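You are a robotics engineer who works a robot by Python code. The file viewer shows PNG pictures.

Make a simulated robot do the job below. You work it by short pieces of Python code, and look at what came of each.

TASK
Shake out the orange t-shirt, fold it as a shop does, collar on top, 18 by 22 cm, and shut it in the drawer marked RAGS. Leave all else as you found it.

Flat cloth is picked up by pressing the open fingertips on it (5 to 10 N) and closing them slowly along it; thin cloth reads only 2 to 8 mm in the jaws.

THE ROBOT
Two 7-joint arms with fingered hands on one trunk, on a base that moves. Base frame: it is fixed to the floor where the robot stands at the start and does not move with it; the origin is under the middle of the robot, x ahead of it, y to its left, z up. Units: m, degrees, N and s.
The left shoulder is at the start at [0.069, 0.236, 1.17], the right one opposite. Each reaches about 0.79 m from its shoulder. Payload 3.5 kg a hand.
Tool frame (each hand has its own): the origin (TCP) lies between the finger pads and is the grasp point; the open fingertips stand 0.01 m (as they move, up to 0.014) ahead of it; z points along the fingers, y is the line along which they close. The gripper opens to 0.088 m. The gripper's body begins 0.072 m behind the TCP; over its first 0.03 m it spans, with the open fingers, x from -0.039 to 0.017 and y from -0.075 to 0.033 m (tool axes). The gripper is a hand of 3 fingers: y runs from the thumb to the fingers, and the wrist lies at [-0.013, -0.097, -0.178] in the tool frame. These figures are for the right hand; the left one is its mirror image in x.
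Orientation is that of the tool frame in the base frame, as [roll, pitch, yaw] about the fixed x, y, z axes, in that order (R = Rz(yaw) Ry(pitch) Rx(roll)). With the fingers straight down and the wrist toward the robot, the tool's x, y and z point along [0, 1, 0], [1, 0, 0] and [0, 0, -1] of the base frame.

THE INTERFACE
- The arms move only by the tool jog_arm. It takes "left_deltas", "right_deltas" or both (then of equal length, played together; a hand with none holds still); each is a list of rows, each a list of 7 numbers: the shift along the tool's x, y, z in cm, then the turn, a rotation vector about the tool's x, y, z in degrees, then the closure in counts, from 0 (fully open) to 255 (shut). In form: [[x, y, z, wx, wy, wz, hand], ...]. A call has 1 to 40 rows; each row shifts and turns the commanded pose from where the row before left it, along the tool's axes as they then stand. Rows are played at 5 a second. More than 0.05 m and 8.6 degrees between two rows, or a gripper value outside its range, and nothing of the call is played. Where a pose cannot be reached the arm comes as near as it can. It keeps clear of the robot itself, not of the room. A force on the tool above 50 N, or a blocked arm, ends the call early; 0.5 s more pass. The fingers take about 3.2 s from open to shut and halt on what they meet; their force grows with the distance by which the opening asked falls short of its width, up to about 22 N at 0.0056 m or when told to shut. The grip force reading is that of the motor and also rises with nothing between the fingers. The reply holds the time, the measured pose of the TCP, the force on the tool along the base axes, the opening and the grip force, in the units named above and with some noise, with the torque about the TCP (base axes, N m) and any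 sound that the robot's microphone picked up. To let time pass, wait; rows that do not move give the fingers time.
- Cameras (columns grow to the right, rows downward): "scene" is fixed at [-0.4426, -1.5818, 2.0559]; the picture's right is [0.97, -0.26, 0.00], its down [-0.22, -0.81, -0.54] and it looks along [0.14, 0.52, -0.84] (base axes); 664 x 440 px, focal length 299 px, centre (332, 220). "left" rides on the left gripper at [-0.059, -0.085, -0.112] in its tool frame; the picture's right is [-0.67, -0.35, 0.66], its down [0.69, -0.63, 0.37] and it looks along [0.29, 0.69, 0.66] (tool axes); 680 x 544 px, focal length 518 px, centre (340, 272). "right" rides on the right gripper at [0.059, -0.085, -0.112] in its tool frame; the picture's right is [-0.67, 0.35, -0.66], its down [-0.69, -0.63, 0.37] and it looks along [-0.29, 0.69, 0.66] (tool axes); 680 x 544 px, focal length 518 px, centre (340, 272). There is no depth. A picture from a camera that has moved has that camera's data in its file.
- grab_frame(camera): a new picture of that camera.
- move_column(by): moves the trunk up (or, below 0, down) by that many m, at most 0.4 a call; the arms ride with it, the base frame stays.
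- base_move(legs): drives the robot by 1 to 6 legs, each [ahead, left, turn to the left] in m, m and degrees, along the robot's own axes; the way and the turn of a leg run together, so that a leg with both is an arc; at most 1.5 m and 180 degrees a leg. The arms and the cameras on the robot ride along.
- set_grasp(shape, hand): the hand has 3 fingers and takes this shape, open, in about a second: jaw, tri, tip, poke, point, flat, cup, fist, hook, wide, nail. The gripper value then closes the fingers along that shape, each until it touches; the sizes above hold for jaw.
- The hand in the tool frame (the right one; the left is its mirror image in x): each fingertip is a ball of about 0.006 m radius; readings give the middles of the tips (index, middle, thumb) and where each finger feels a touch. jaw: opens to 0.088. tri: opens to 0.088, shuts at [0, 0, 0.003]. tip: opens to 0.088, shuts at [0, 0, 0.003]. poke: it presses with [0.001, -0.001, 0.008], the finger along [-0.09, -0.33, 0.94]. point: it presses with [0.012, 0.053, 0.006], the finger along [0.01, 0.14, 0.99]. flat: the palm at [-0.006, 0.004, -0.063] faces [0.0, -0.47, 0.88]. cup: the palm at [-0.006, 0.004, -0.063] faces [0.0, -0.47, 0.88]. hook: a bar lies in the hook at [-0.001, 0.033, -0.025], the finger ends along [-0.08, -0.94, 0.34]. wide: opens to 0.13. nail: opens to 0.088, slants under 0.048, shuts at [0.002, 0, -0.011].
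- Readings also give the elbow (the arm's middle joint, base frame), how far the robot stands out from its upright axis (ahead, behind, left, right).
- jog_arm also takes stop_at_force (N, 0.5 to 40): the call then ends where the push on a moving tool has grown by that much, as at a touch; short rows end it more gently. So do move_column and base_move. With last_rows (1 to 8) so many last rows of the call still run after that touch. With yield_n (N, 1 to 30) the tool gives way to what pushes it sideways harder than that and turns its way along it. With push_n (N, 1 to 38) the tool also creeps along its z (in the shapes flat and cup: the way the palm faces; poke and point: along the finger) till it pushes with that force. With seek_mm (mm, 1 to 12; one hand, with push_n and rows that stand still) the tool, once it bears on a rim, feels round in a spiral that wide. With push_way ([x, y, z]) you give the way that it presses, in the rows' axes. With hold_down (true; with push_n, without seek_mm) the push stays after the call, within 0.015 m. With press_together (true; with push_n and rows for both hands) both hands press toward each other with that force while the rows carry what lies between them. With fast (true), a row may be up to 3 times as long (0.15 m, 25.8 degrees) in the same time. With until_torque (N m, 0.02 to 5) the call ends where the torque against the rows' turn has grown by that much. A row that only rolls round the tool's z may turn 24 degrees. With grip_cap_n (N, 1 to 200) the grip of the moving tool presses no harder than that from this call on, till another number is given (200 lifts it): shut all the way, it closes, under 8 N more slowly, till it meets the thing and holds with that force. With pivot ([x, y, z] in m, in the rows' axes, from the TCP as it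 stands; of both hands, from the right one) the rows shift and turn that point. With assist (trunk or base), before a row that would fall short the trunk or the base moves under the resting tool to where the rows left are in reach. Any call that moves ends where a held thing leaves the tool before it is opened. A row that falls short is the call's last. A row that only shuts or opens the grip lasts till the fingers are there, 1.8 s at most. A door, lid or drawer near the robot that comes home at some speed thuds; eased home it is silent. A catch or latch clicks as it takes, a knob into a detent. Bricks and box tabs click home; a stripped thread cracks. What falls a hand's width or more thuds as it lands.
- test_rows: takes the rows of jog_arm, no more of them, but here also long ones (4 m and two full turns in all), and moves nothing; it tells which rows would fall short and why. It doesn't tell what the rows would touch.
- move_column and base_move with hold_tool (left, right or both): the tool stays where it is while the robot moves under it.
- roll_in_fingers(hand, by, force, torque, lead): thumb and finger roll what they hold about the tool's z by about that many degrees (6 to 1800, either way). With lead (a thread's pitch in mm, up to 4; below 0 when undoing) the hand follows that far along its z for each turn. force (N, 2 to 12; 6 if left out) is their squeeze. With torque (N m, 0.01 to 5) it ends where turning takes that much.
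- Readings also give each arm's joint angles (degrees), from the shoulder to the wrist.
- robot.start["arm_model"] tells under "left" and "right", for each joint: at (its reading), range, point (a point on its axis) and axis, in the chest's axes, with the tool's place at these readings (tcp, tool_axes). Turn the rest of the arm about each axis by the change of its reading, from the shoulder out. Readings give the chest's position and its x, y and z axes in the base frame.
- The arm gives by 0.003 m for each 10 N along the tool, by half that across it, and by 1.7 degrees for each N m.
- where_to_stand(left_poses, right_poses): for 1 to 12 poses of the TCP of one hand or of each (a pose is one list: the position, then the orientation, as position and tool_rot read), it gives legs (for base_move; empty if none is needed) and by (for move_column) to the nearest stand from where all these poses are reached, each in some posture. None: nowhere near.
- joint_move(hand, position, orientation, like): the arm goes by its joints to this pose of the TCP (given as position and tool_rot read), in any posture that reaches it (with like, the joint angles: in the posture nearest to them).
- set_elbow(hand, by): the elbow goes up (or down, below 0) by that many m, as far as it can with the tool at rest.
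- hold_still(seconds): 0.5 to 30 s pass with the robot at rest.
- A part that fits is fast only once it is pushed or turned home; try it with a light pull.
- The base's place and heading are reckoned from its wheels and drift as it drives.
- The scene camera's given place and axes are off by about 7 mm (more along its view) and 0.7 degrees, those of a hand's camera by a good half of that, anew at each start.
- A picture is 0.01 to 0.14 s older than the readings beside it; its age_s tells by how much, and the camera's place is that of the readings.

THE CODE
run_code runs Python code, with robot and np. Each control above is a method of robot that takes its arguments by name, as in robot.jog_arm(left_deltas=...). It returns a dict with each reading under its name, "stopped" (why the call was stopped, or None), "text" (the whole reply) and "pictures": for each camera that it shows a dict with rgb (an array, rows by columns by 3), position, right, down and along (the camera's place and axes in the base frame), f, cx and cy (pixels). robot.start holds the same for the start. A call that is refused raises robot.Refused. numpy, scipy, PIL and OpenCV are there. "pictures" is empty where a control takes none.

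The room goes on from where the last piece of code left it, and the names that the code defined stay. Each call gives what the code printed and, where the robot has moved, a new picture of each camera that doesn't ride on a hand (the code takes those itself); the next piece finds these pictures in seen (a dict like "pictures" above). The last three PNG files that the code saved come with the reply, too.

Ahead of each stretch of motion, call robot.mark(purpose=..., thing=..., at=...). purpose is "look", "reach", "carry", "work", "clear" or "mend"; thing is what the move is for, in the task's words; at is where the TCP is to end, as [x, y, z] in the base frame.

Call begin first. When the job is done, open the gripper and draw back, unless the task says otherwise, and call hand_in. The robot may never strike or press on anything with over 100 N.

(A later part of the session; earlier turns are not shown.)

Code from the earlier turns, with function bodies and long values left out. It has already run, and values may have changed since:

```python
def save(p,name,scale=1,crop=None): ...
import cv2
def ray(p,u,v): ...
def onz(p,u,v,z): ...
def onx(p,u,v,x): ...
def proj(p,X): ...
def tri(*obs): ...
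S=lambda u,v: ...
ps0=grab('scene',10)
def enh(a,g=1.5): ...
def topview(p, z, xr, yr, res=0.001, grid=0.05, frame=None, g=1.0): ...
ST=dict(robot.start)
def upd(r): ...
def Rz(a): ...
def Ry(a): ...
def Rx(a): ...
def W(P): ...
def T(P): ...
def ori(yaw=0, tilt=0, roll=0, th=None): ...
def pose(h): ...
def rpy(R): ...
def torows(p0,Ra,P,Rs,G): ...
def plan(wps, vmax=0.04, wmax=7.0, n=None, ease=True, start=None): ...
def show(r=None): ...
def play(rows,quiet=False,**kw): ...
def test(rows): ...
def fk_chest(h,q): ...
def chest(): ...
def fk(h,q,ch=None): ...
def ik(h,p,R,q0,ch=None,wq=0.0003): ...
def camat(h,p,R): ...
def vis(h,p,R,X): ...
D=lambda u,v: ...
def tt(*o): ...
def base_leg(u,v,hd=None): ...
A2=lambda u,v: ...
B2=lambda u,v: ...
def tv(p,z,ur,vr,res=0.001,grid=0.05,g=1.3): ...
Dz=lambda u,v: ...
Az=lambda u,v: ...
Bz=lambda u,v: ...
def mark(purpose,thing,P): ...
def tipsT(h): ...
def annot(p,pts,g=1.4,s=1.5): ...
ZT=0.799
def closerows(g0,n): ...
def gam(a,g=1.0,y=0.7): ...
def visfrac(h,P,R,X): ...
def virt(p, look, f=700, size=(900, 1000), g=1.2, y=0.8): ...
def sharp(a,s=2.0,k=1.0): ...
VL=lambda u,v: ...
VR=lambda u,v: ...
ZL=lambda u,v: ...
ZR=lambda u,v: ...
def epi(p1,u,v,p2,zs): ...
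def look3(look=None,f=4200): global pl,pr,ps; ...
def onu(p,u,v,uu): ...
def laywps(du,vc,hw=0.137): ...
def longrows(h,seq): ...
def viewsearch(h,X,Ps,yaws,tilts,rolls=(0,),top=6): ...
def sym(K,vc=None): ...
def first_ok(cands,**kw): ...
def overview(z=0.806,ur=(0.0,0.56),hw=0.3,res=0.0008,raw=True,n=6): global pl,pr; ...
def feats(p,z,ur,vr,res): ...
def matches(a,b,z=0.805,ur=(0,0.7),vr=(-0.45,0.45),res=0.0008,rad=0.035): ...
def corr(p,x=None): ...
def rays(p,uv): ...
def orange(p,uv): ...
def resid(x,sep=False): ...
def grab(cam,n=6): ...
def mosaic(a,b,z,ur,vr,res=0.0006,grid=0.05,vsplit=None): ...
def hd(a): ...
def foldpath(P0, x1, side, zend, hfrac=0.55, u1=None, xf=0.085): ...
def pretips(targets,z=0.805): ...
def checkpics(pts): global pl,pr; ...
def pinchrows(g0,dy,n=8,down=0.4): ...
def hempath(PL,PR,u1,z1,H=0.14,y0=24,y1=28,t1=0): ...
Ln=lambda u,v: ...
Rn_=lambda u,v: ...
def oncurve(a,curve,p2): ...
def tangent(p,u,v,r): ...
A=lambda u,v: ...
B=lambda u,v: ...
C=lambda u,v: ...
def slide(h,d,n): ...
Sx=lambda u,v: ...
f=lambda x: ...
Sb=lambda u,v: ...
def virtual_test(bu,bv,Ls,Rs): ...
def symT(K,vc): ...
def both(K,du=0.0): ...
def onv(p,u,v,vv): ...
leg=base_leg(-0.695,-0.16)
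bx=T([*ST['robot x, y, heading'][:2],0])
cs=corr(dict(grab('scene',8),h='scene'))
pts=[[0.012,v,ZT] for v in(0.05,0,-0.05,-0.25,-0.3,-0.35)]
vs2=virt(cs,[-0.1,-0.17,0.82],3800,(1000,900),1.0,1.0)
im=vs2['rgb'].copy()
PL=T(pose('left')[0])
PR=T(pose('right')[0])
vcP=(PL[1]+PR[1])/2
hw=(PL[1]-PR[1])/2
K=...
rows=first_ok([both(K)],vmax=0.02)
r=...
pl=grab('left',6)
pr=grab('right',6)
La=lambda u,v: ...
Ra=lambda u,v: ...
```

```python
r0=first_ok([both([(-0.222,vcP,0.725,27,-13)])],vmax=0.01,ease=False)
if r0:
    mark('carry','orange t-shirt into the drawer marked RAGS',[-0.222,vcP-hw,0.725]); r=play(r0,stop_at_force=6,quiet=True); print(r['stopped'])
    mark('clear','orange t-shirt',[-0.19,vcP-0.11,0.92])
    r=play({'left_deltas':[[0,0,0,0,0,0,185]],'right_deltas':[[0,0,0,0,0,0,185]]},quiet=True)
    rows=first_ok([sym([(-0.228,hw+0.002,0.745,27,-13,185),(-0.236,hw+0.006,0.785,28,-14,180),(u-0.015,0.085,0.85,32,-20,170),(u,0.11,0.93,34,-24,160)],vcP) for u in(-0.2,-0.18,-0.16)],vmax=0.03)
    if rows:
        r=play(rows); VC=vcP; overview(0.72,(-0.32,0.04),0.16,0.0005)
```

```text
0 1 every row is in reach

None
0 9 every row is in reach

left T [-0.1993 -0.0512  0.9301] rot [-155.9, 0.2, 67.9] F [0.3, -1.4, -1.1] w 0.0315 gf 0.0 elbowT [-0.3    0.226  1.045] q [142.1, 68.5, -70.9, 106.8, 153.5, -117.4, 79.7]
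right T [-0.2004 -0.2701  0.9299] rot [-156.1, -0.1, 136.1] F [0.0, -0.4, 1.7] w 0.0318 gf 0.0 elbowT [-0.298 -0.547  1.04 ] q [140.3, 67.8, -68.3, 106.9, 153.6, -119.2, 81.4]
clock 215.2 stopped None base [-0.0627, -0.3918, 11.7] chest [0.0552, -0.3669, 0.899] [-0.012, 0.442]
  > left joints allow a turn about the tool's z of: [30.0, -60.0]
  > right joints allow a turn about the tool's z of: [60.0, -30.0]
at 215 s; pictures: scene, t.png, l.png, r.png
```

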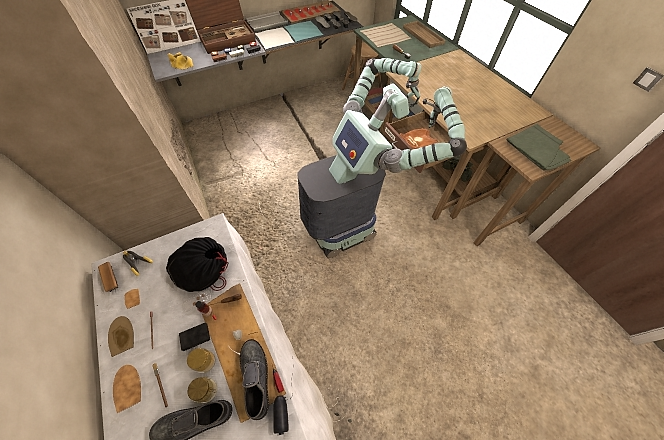

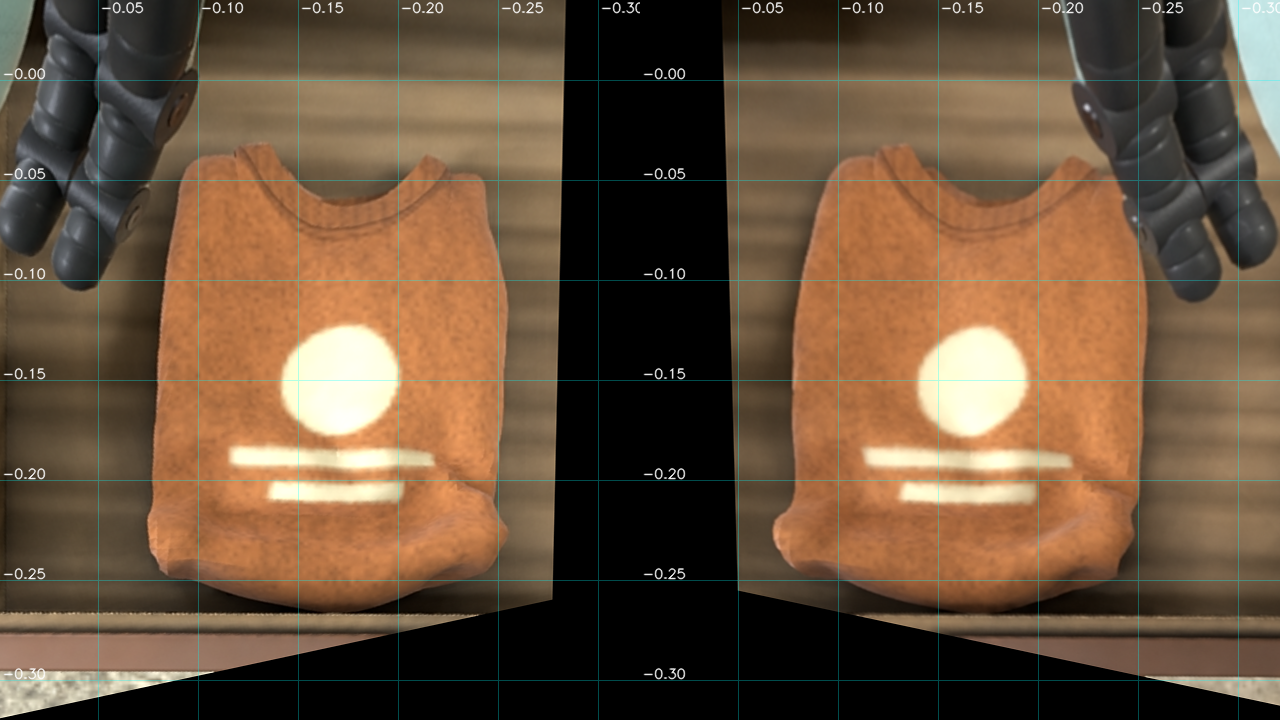

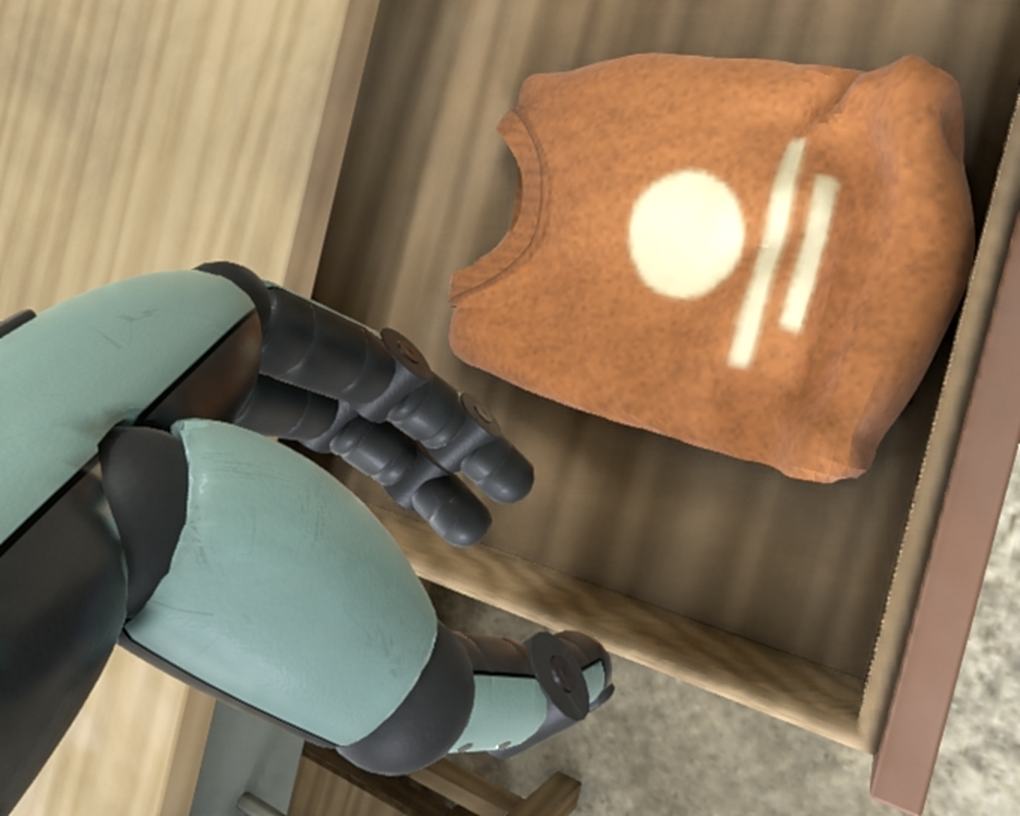

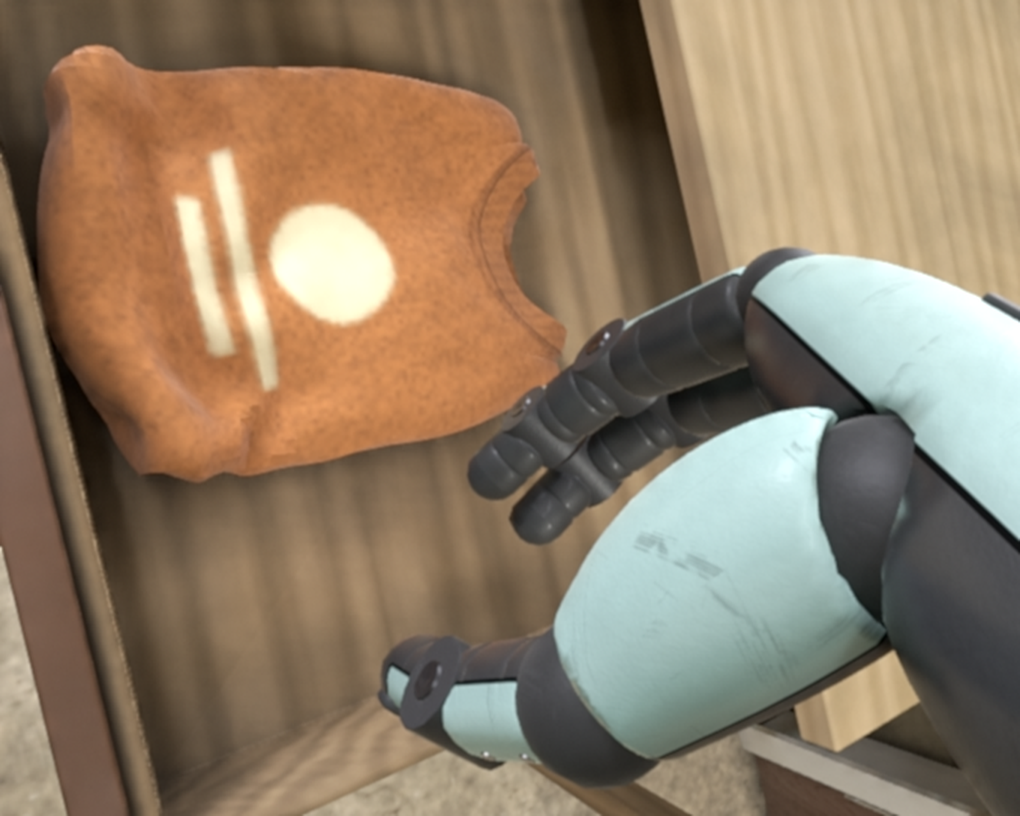

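```python
pl=grab('left',10); pr=grab('right',10)
ms=[]
for z in(0.725,0.745): ms+=matches(pl,pr,z,(-0.29,0.0),(-0.3,-0.03),0.0004,0.025)
X=np.array([T(x[2]) for x in ms]); ua=np.array([x[0] for x in ms]); og=np.array([pl['rgb'][int(v),int(u),0]/(pl['rgb'][int(v),int(u),1]+1)>1.38 for u,v in ua])
print(len(X),og.sum(),'floor',np.percentile(X[~og&(X[:,0]>-0.26)&((X[:,1]<-0.26)|(X[:,1]>-0.07)|(X[:,0]>-0.03)),2],[25,50,75]).round(3))
Y=X[og]
for u0 in np.arange(-0.27,-0.03,0.02):
    row=[]
    for v0,v1 in((-0.12,-0.06),(-0.16,-0.12),(-0.2,-0.16),(-0.26,-0.2)):
        s=Y[(Y[:,0]>=u0)&(Y[:,0]<u0+0.02)&(Y[:,1]>=v0)&(Y[:,1]<v1)]; row.append('%.3f(%d)'%(np.median(s[:,2]),len(s)) if len(s) else '  --   ')
    print(round(u0,2),row)
Lb=lambda u,v:(pl,u/1.5,v/1.5); Rb=lambda u,v:(pr,u/1.5,v/1.5)
print('neck L',tt(Lb(452,275),Rb(538,175)),'neck R',tt(Lb(498,128),Rb(566,330)))
print('corner L',tt(Lb(835,478),Rb(95,48)),'corner R',tt(Lb(915,58),Rb(200,478)))
# footprint from both silhouettes
def sil(p,z):
    im=tv(p,z,(-0.30,0.0),(-0.3,-0.03),0.001,grid=0,g=1).astype(float); m=((im[...,0]/(im[...,1]+1)>1.42)&(im[...,0]>60)).astype(np.uint8)
    m=cv2.morphologyEx(m,cv2.MORPH_OPEN,np.ones((5,5))); c=max(cv2.findContours(m,cv2.RETR_EXTERNAL,cv2.CHAIN_APPROX_NONE)[0],key=cv2.contourArea); o=np.zeros_like(m); cv2.drawContours(o,[c],-1,1,-1); return o
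u_=np.zeros((300,270),np.uint8)
for z in(0.712,0.722,0.732):
    a=sil(pl,z); b=sil(pr,z); ab=(a&b)[:300,:270]; u_[:ab.shape[0],:ab.shape[1]]|=ab
c=max(cv2.findContours(u_,cv2.RETR_EXTERNAL,cv2.CHAIN_APPROX_NONE)[0],key=cv2.contourArea); rc=cv2.minAreaRect(c); print(rc,'fill',cv2.contourArea(c)/rc[1][0]/rc[1][1])
cs=corr(dict(grab('scene',10),h='scene')); save(virt(cs,[-0.15,-0.17,0.73],5500,(900,700),1.0,1.0)['rgb'],'s.png')
a=virt(pl,[-0.16,-0.165,0.73],900,(750,800),1.3); b=virt(pr,[-0.16,-0.165,0.73],900,(750,800),1.1); save(np.hstack([sharp(a['rgb'],4),sharp(b['rgb'],4)]),'v.png')
```

```text
977 878 floor [0.688 0.699 0.703]
-0.27 ['0.692(1)', '0.728(11)', '0.736(21)', '  --   ']
-0.25 ['0.739(8)', '0.729(1)', '0.735(13)', '0.740(14)']
-0.23 ['0.725(7)', '0.728(10)', '0.725(12)', '0.743(4)']
-0.21 ['0.722(7)', '0.730(6)', '0.731(8)', '0.725(26)']
-0.19 ['0.729(14)', '0.731(17)', '0.733(31)', '0.727(53)']
-0.17 ['0.730(22)', '0.726(23)', '0.731(5)', '0.730(52)']
-0.15 ['0.730(36)', '0.726(21)', '0.734(18)', '0.733(46)']
-0.13 ['0.729(25)', '0.724(40)', '0.733(37)', '0.731(73)']
-0.11 ['0.726(12)', '0.722(28)', '0.731(18)', '0.728(39)']
-0.09 ['  --   ', '0.720(33)', '0.723(28)', '  --   ']
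-0.07 ['  --   ', '0.721(43)', '0.719(7)', '0.723(2)']
-0.05 ['  --   ', '0.721(6)', '  --   ', '  --   ']
neck L (array([-0.0302, -0.1346,  0.7168]), [0.0005, 0.0005]) neck R (array([-0.0331, -0.2168,  0.712 ]), [0.0005, 0.0005])
corner L (array([-0.2333, -0.0789,  0.741 ]), [0.0053, 0.0053]) corner R (array([-0.2285, -0.2462,  0.7345]), [0.0008, 0.0008])
((136.48565673828125, 146.484130859375), (174.61582946777344, 231.29107666015625), 2.8912696838378906) fill 0.8690649885909059
at 215 s; pictures: s.png, v.png
```

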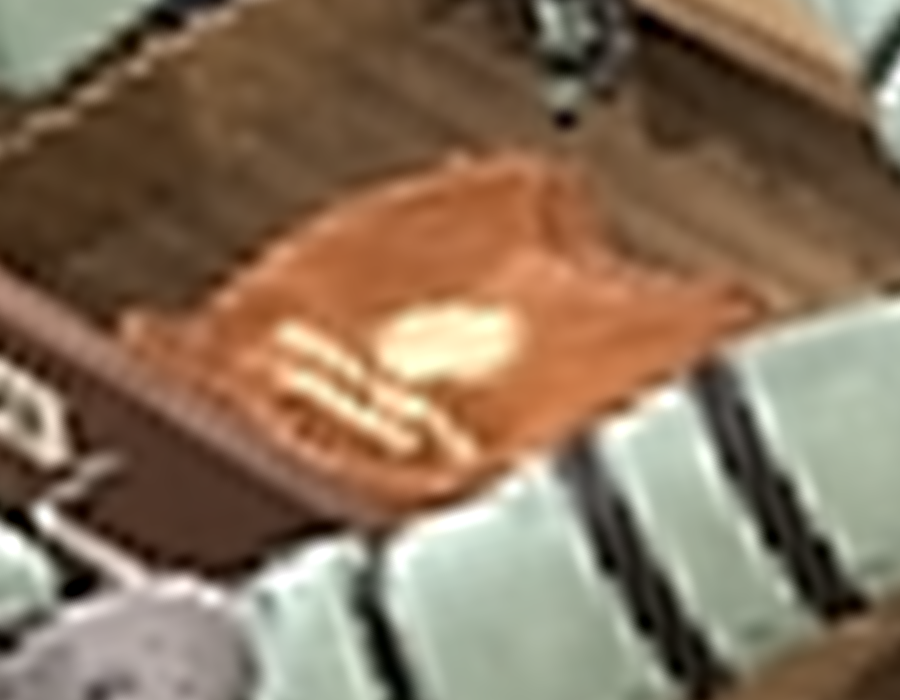

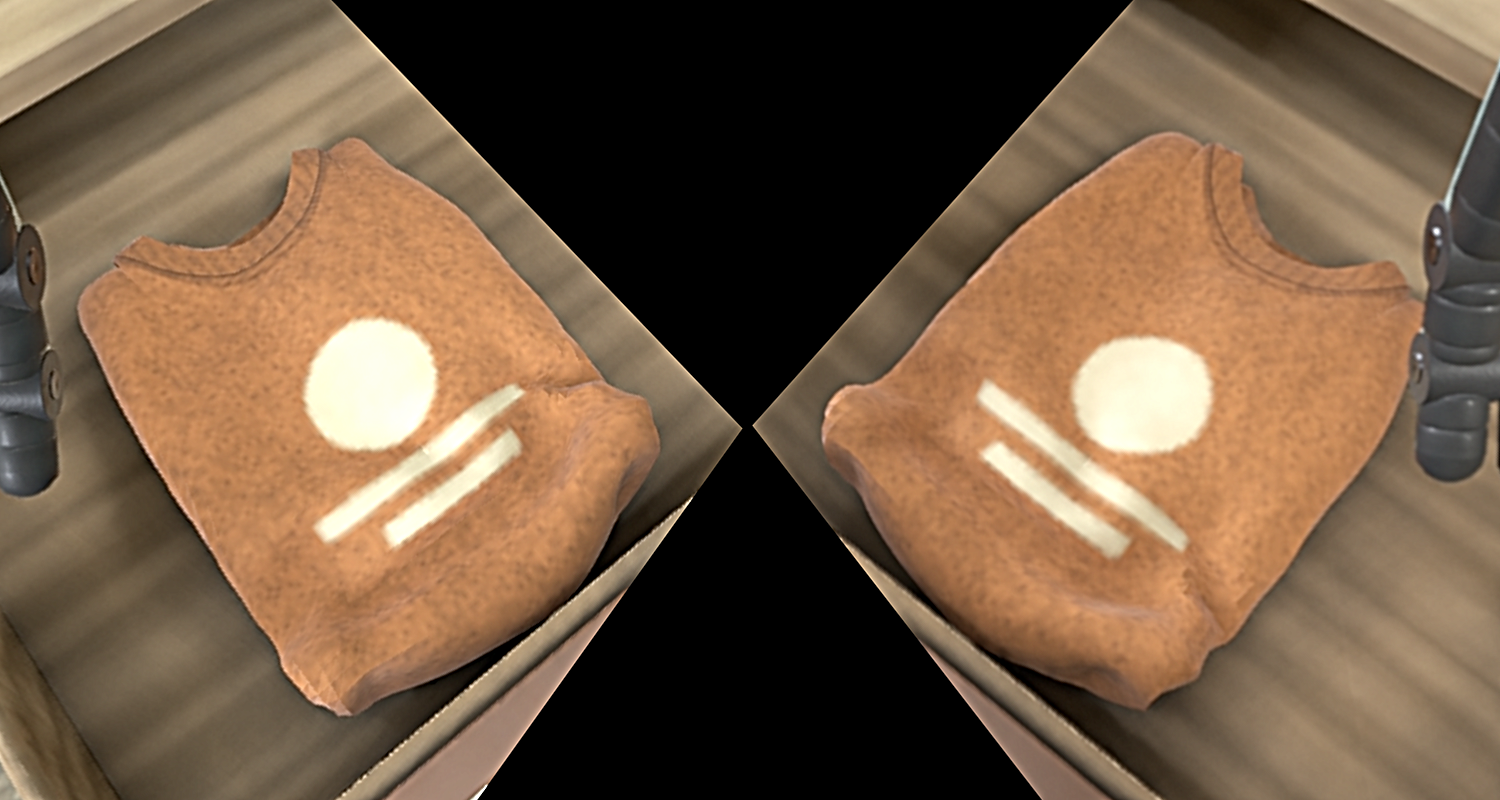

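```python
mark('reach','drawer marked RAGS',T(pose('right')[0]))
r=upd(robot.move_column(by=0.16,hold_tool='both')); show(r)
VP=-0.278; ZP=0.728
cands=[]
for yw,tl in((30,40),(40,35),(48,30)):
    cands.append({'right':[(W([-0.25,-0.28,0.86]),ori(yw+3,0),205),(W([-0.315,-0.283,0.815]),ori(yw+2,tl-15),245),(W([-0.33,VP-0.003,0.765]),ori(yw,tl-3),255),(W([-0.325,VP,ZP]),ori(yw,tl),255)]})
rows=first_ok(cands,vmax=0.035)
```

```text
left T [-0.1997 -0.0514  0.929 ] rot [-155.7, 0.1, 67.8] F [-0.3, 0.5, -0.9] w 0.0315 gf 0.0 elbowT [-0.341  0.224  1.136] q [98.1, 57.1, -73.4, 104.3, 117.7, -93.6, 63.3]
right T [-0.2001 -0.27    0.9291] rot [-155.9, -0.1, 136.1] F [-1.7, -0.7, 2.1] w 0.0318 gf 0.0 elbowT [-0.342 -0.546  1.129] q [96.5, 56.3, -71.2, 104.2, 117.3, -95.4, 64.1]
clock 218.3 stopped None base [-0.0627, -0.3918, 11.7] chest [-0.0265, -0.3841, 1.0887] [-0.172, 0.282]
0 12 right hand would fall short: row 8 (row 8: joint 4 at its end (1 is at the shoulder); short by 0.021 m and 7.0 degrees; another posture of the arm reaches the last pose; with assist the robot looks for a place from which the rows are in reach)

1 12 every row is in reach
at 218 s; pictures: scene
```

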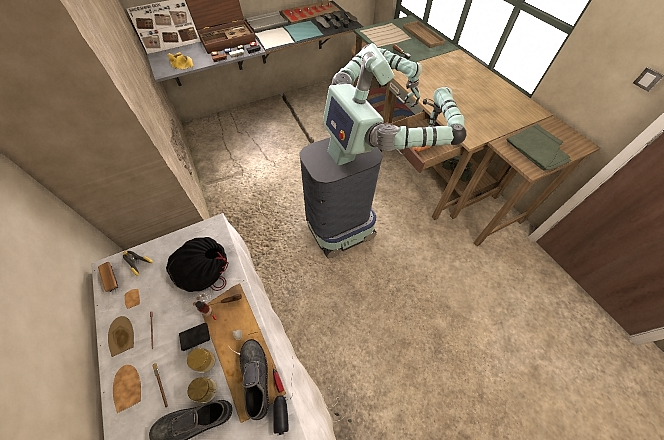

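```python
push={'right':[(W([-0.30,VP,ZP]),ori(39,37),255),(W([-0.18,VP,ZP]),ori(26,47),255),(W([-0.03,VP,ZP]),ori(15,53),255)]}
prow=plan(push,start={'right':(W([-0.325,VP,ZP]),ori(40,35),255)},vmax=0.02)
last=plan({'right':[(W([0.012,VP,ZP]),ori(15,53),255)]},start={'right':(W([-0.03,VP,ZP]),ori(15,53),255)},vmax=0.02,ease=False)
r=test({'right_deltas':rows['right_deltas']+prow['right_deltas']+last['right_deltas']})
if 'every row' in r['text']:
    mark('reach','drawer marked RAGS',[-0.325,VP,ZP])
    r=play(rows)
    if not r['stopped']:
        mark('work','shut the drawer marked RAGS',[0.0,VP,ZP])
        r=play(plan(push,vmax=0.02))
        pl=grab('left',4); pr=grab('right',4); save(gam(pl['rgb'],1.2,0.85),'l.png',1.3); save(gam(pr['rgb'],1.2,0.85),'r.png',1.3)
```

```text
33 rows: every row is in reach
right fingertips at the last pose, as now bent (base frame): [[0.666, -0.349, 0.745], [0.673, -0.361, 0.745], [0.645, -0.367, 0.711]]
left T [-0.1998 -0.0519  0.93  ] rot [-155.8, 0.1, 67.8] F [-0.9, 0.4, -0.4] w 0.0315 gf 0.1 elbowT [-0.341  0.223  1.137] q [97.7, 56.7, -73.5, 103.7, 117.4, -93.4, 62.8]
right T [-0.3252 -0.2787  0.7283] rot [144.9, 0.1, 142.0] F [-2.6, -1.9, 2.7] w 0.0 gf 3.2 elbowT [-0.636 -0.623  0.879] q [2.6, 51.1, -40.3, 127.4, -15.6, -20.2, 57.2]
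clock 221.2 stopped None base [-0.0627, -0.3918, 11.7] chest [-0.0289, -0.3851, 1.0912] [-0.172, 0.282]
  > right joints allow a turn about the tool's z of: [70.0, -150.0]
left T [-0.2008 -0.0509  0.9305] rot [-155.9, 0.1, 67.8] F [-0.5, 0.4, -0.5] w 0.0315 gf 0.0 elbowT [-0.341  0.223  1.137] q [97.7, 56.7, -73.5, 103.6, 117.4, -93.4, 62.8]
right T [-0.0336 -0.2766  0.7284] rot [127.0, 0.0, 116.9] F [-18.5, -5.0, 3.7] w 0.0 gf 2.7 elbowT [-0.504 -0.398  0.804] q [29.7, 2.9, -4.8, 70.9, -38.5, 4.9, 40.5]
clock 225.3 stopped None base [-0.0627, -0.3918, 11.7] chest [-0.0306, -0.3842, 1.0912] [-0.172, 0.282]
  > right_touch: [-, [-0.0102, 0.0105, -0.0011], -]
  > right joints allow a turn about the tool's z of: [10.0, -280.0]
at 225 s; pictures: scene, l.png, r.png
```

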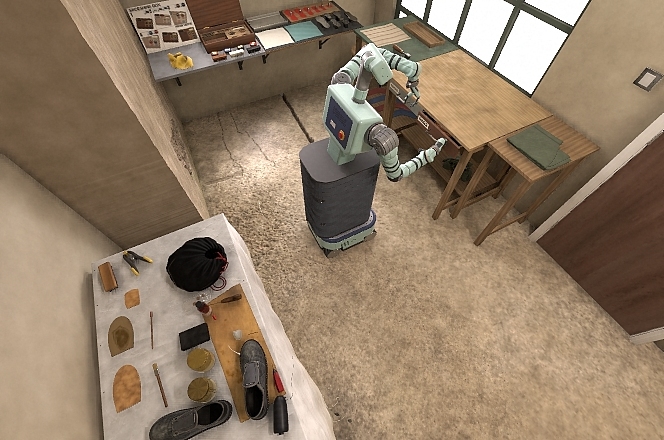

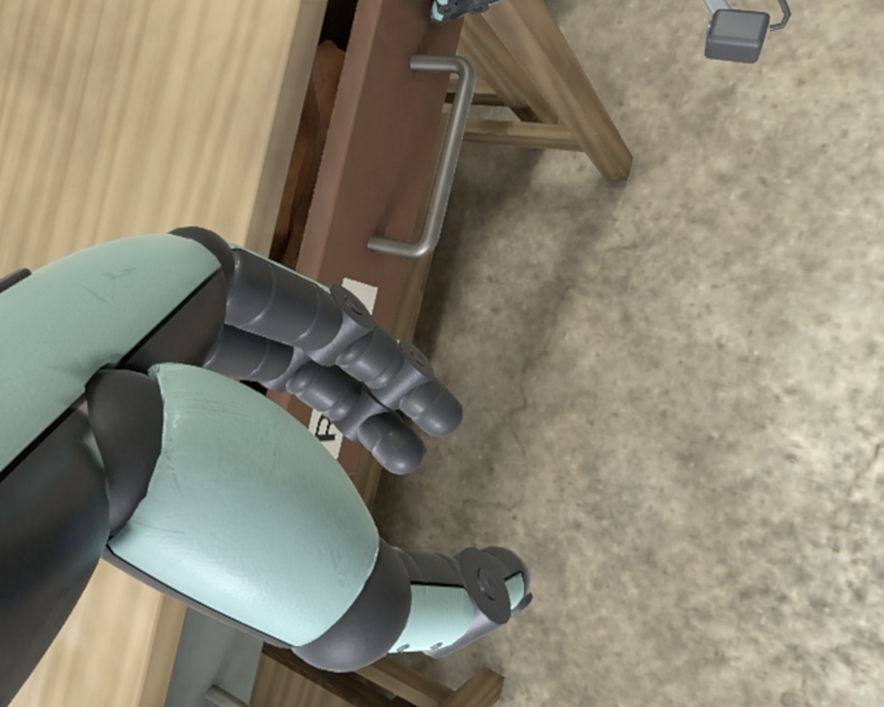

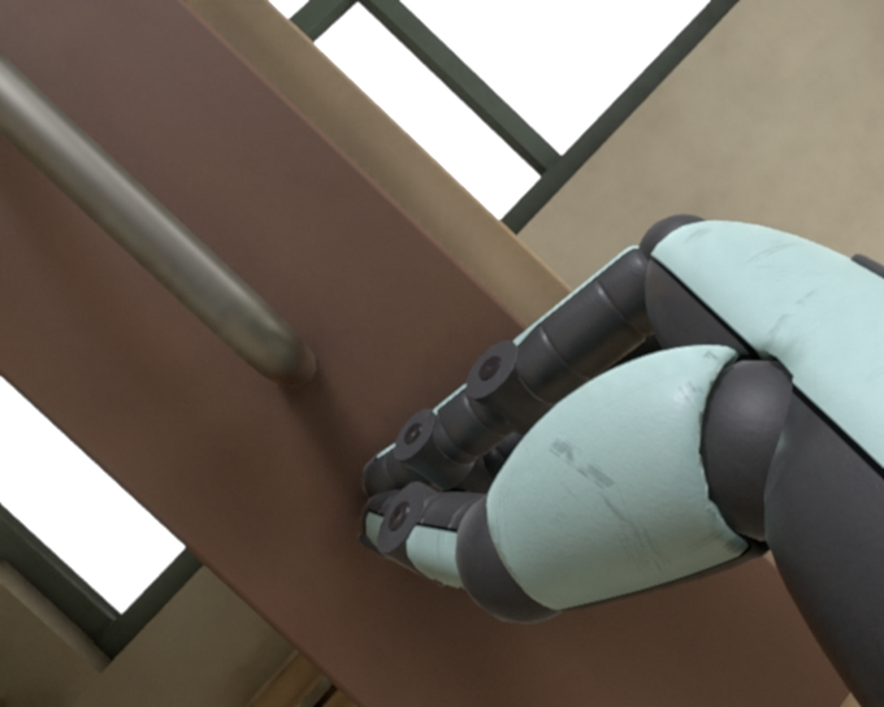

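```python
mark('work','shut the drawer marked RAGS',[0.005,VP,ZP])
r=play(slide('right',[0.055,0,0],11),stop_at_force=8)
pl=grab('left',6); pr=grab('right',4); save(gam(pl['rgb'],1.2,0.85),'l.png',1.5); save(gam(pr['rgb'],1.2,0.85),'r.png',1.3)
print(tipsT('right'))
```

```text
left T [-0.2004 -0.0508  0.9303] rot [-155.8, 0.1, 67.8] F [-1.2, 0.6, -0.7] w 0.0315 gf 0.0 elbowT [-0.341  0.223  1.138] q [97.6, 56.7, -73.5, 103.7, 117.3, -93.3, 62.8]
right T [ 0.0073 -0.2773  0.7279] rot [127.0, -0.1, 116.9] F [-12.4, -4.0, 3.7] w 0.0 gf 2.7 elbowT [-0.462 -0.379  0.825] q [38.6, 0.3, 3.3, 57.7, -46.0, 11.8, 39.7]
clock 227.9 stopped stopped in row 10 (right hand): the force on the tool changed by as much as was asked; the commanded pose now lies on the row's line, as far along as the tool got base [-0.0626, -0.3918, 11.8] chest [-0.0299, -0.3841, 1.0917] [-0.172, 0.282]
  > right_touch: [-, [-0.0106, 0.0109, -0.0023], -]
  > right joints allow a turn about the tool's z of: [20.0, -290.0]
  > heard: thud
  > stopped in row 10 (right hand): the force on the tool changed by as much as was asked; the commanded pose now lies on the row's line, as far along as the tool got
[[ 0.0083 -0.2711  0.7263]
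 [ 0.0059 -0.2877  0.7245]
 [ 0.0037 -0.2782  0.7208]]
at 228 s; pictures: scene, l.png, r.png
```

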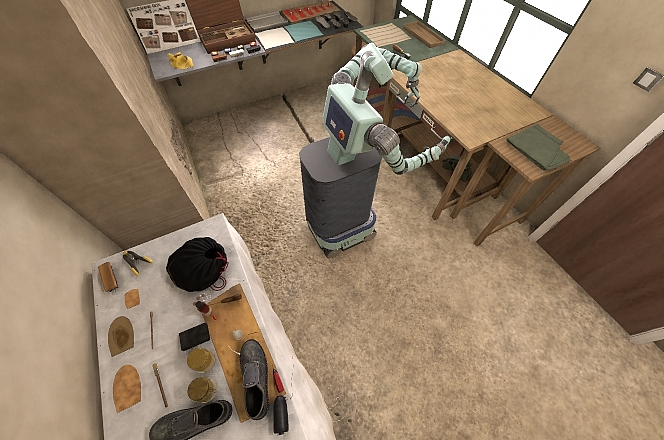

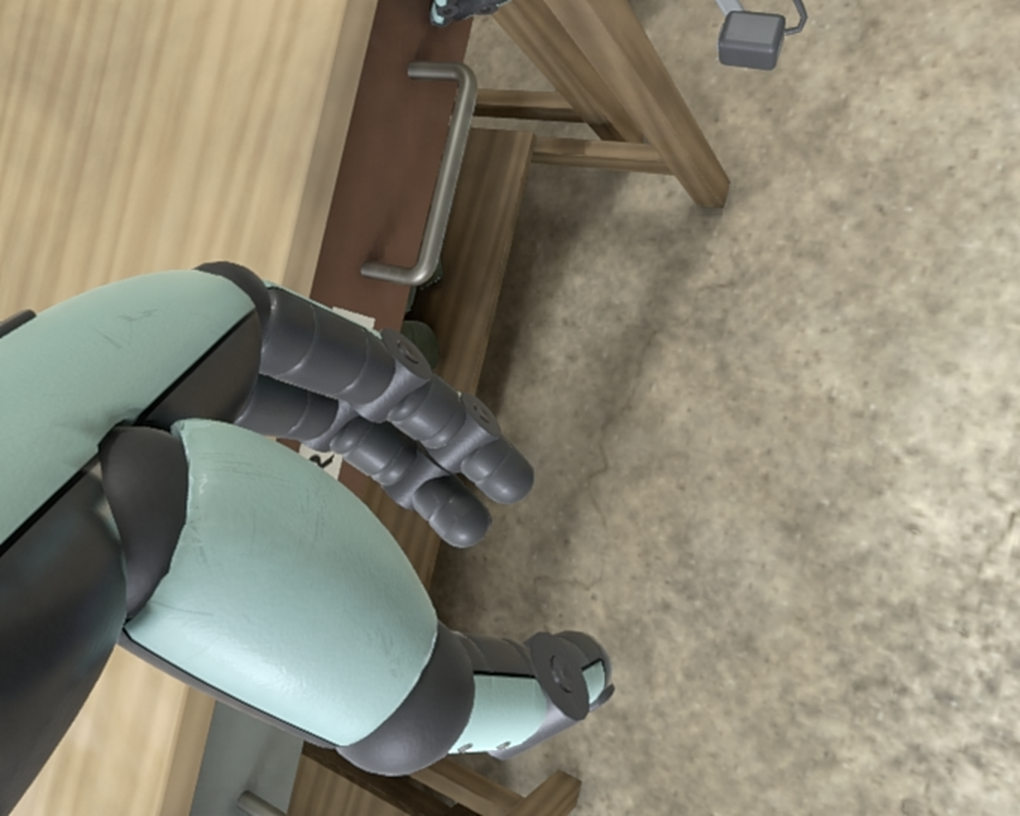

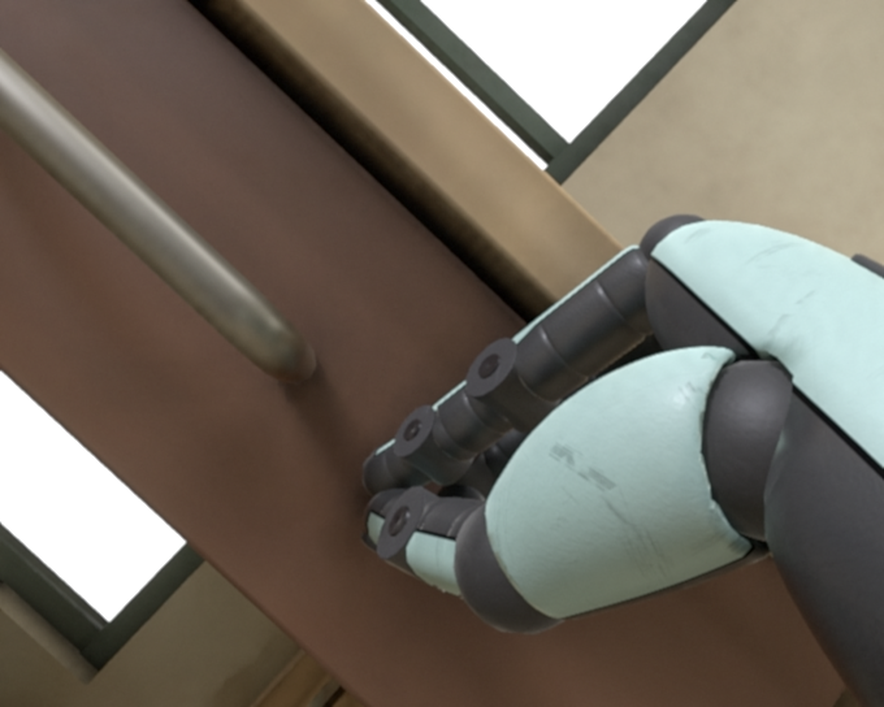

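```python
PL=T(pose('left')[0])
cands=[{'right':[(W([-0.04,VP,0.735]),ori(15,53),225),(W([-0.20,-0.30,0.80]),ori(22,t),0)],'left':[(W(PL+[-0.005,0.005,0]),ori(-34,-23),130),(W([-0.23,0.0,0.91]),ori(-34,-10),0)]} for t in(28,15)]
rows=first_ok(cands,vmax=0.03)
if rows:
    mark('clear','drawer marked RAGS',[-0.20,-0.30,0.80])
    r=play(rows)
    pl=grab('left',6); pr=grab('right',6); ps=grab('scene',8)
    save(gam(pl['rgb'],1.2,0.85),'l.png',1.5); save(gam(pr['rgb'],1.2,0.85),'r.png',1.5)
    d=np.abs(ps['rgb']-ps0['rgb']).mean(2); save(np.vstack([ps['rgb'],np.repeat(np.clip(d*4,0,255)[...,None],3,2)]),'s.png',1.5)
```

```text
0 17 every row is in reach

left T [-2.295e-01 -6.000e-04  9.099e-01] rot [-169.8, 0.0, 67.9] F [0.3, -0.9, -0.3] w 0.0864 gf 0.2 elbowT [-0.406  0.303  1.12 ] q [84.5, 74.1, -66.9, 124.5, 97.9, -76.8, 61.3]
right T [-0.1977 -0.3013  0.7999] rot [152.1, 0.1, 123.9] F [-1.9, -2.7, 0.6] w 0.0829 gf 0.1 elbowT [-0.537 -0.59   0.863] q [22.2, 43.9, -30.9, 126.3, 20.8, -58.4, 57.0]
clock 231.8 stopped None base [-0.0627, -0.3918, 11.7] chest [-0.0287, -0.3845, 1.0912] [-0.172, 0.282]
  > left joints allow a turn about the tool's z of: [90.0, -130.0]
  > right joints allow a turn about the tool's z of: [70.0, -50.0]
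at 232 s; pictures: scene, l.png, r.png, s.png
```

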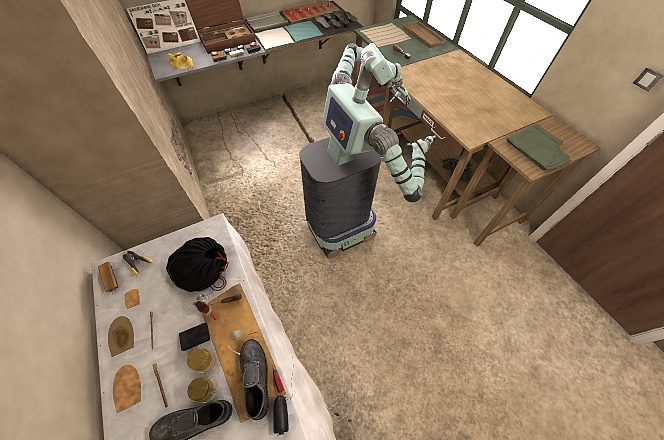

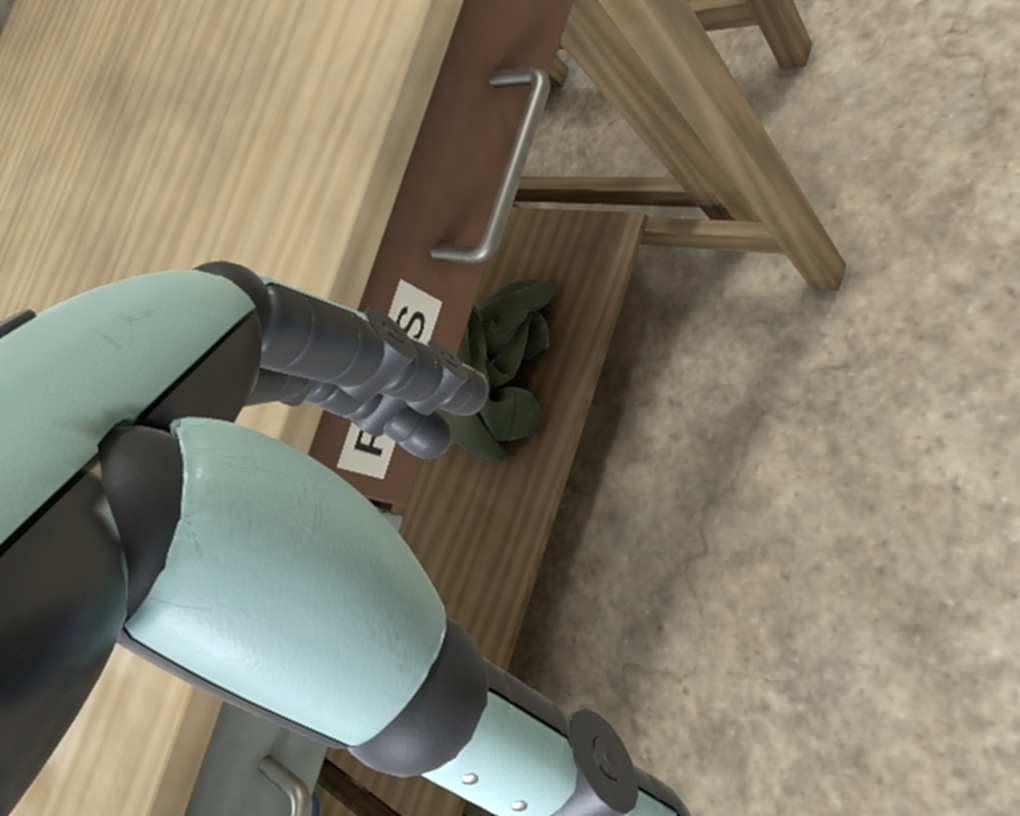

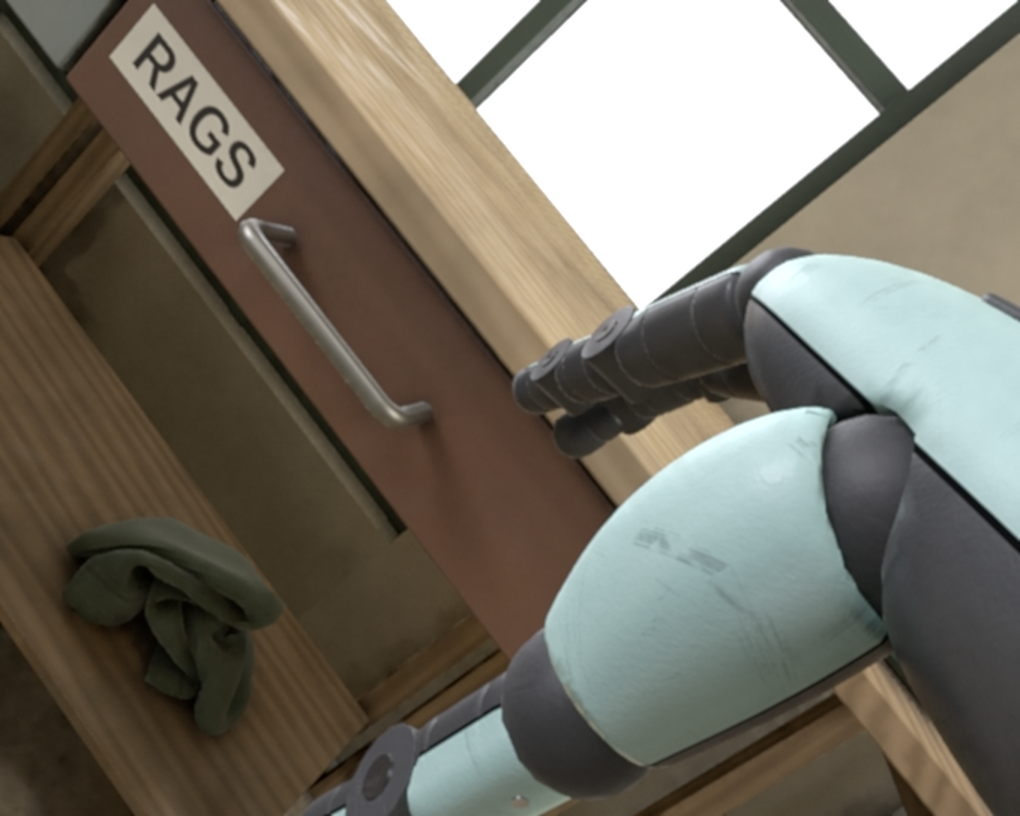

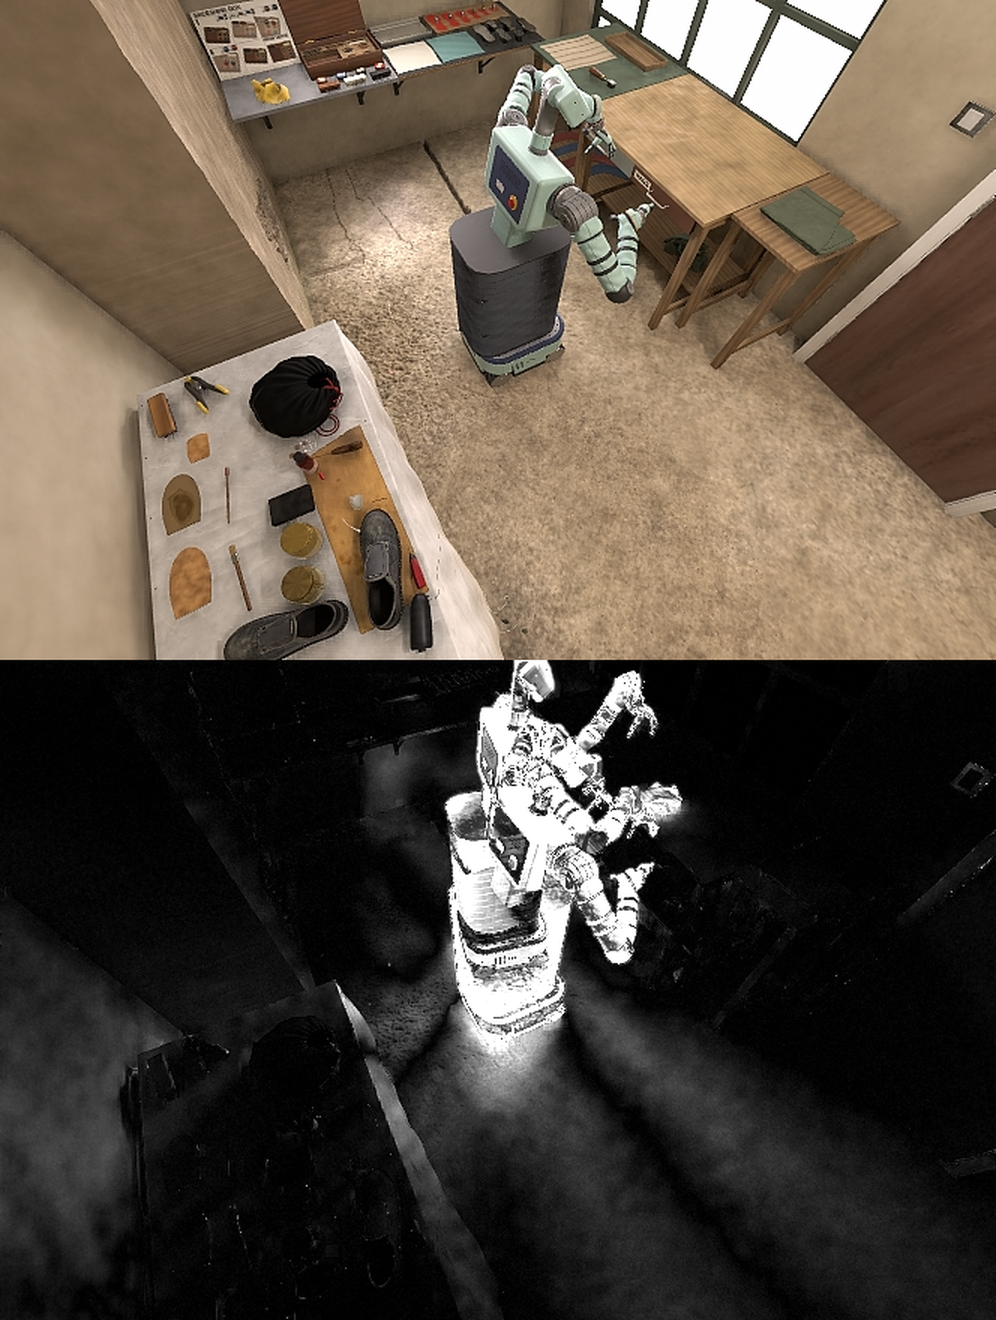

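Request:
hand_in()

```text
Handed in.
```

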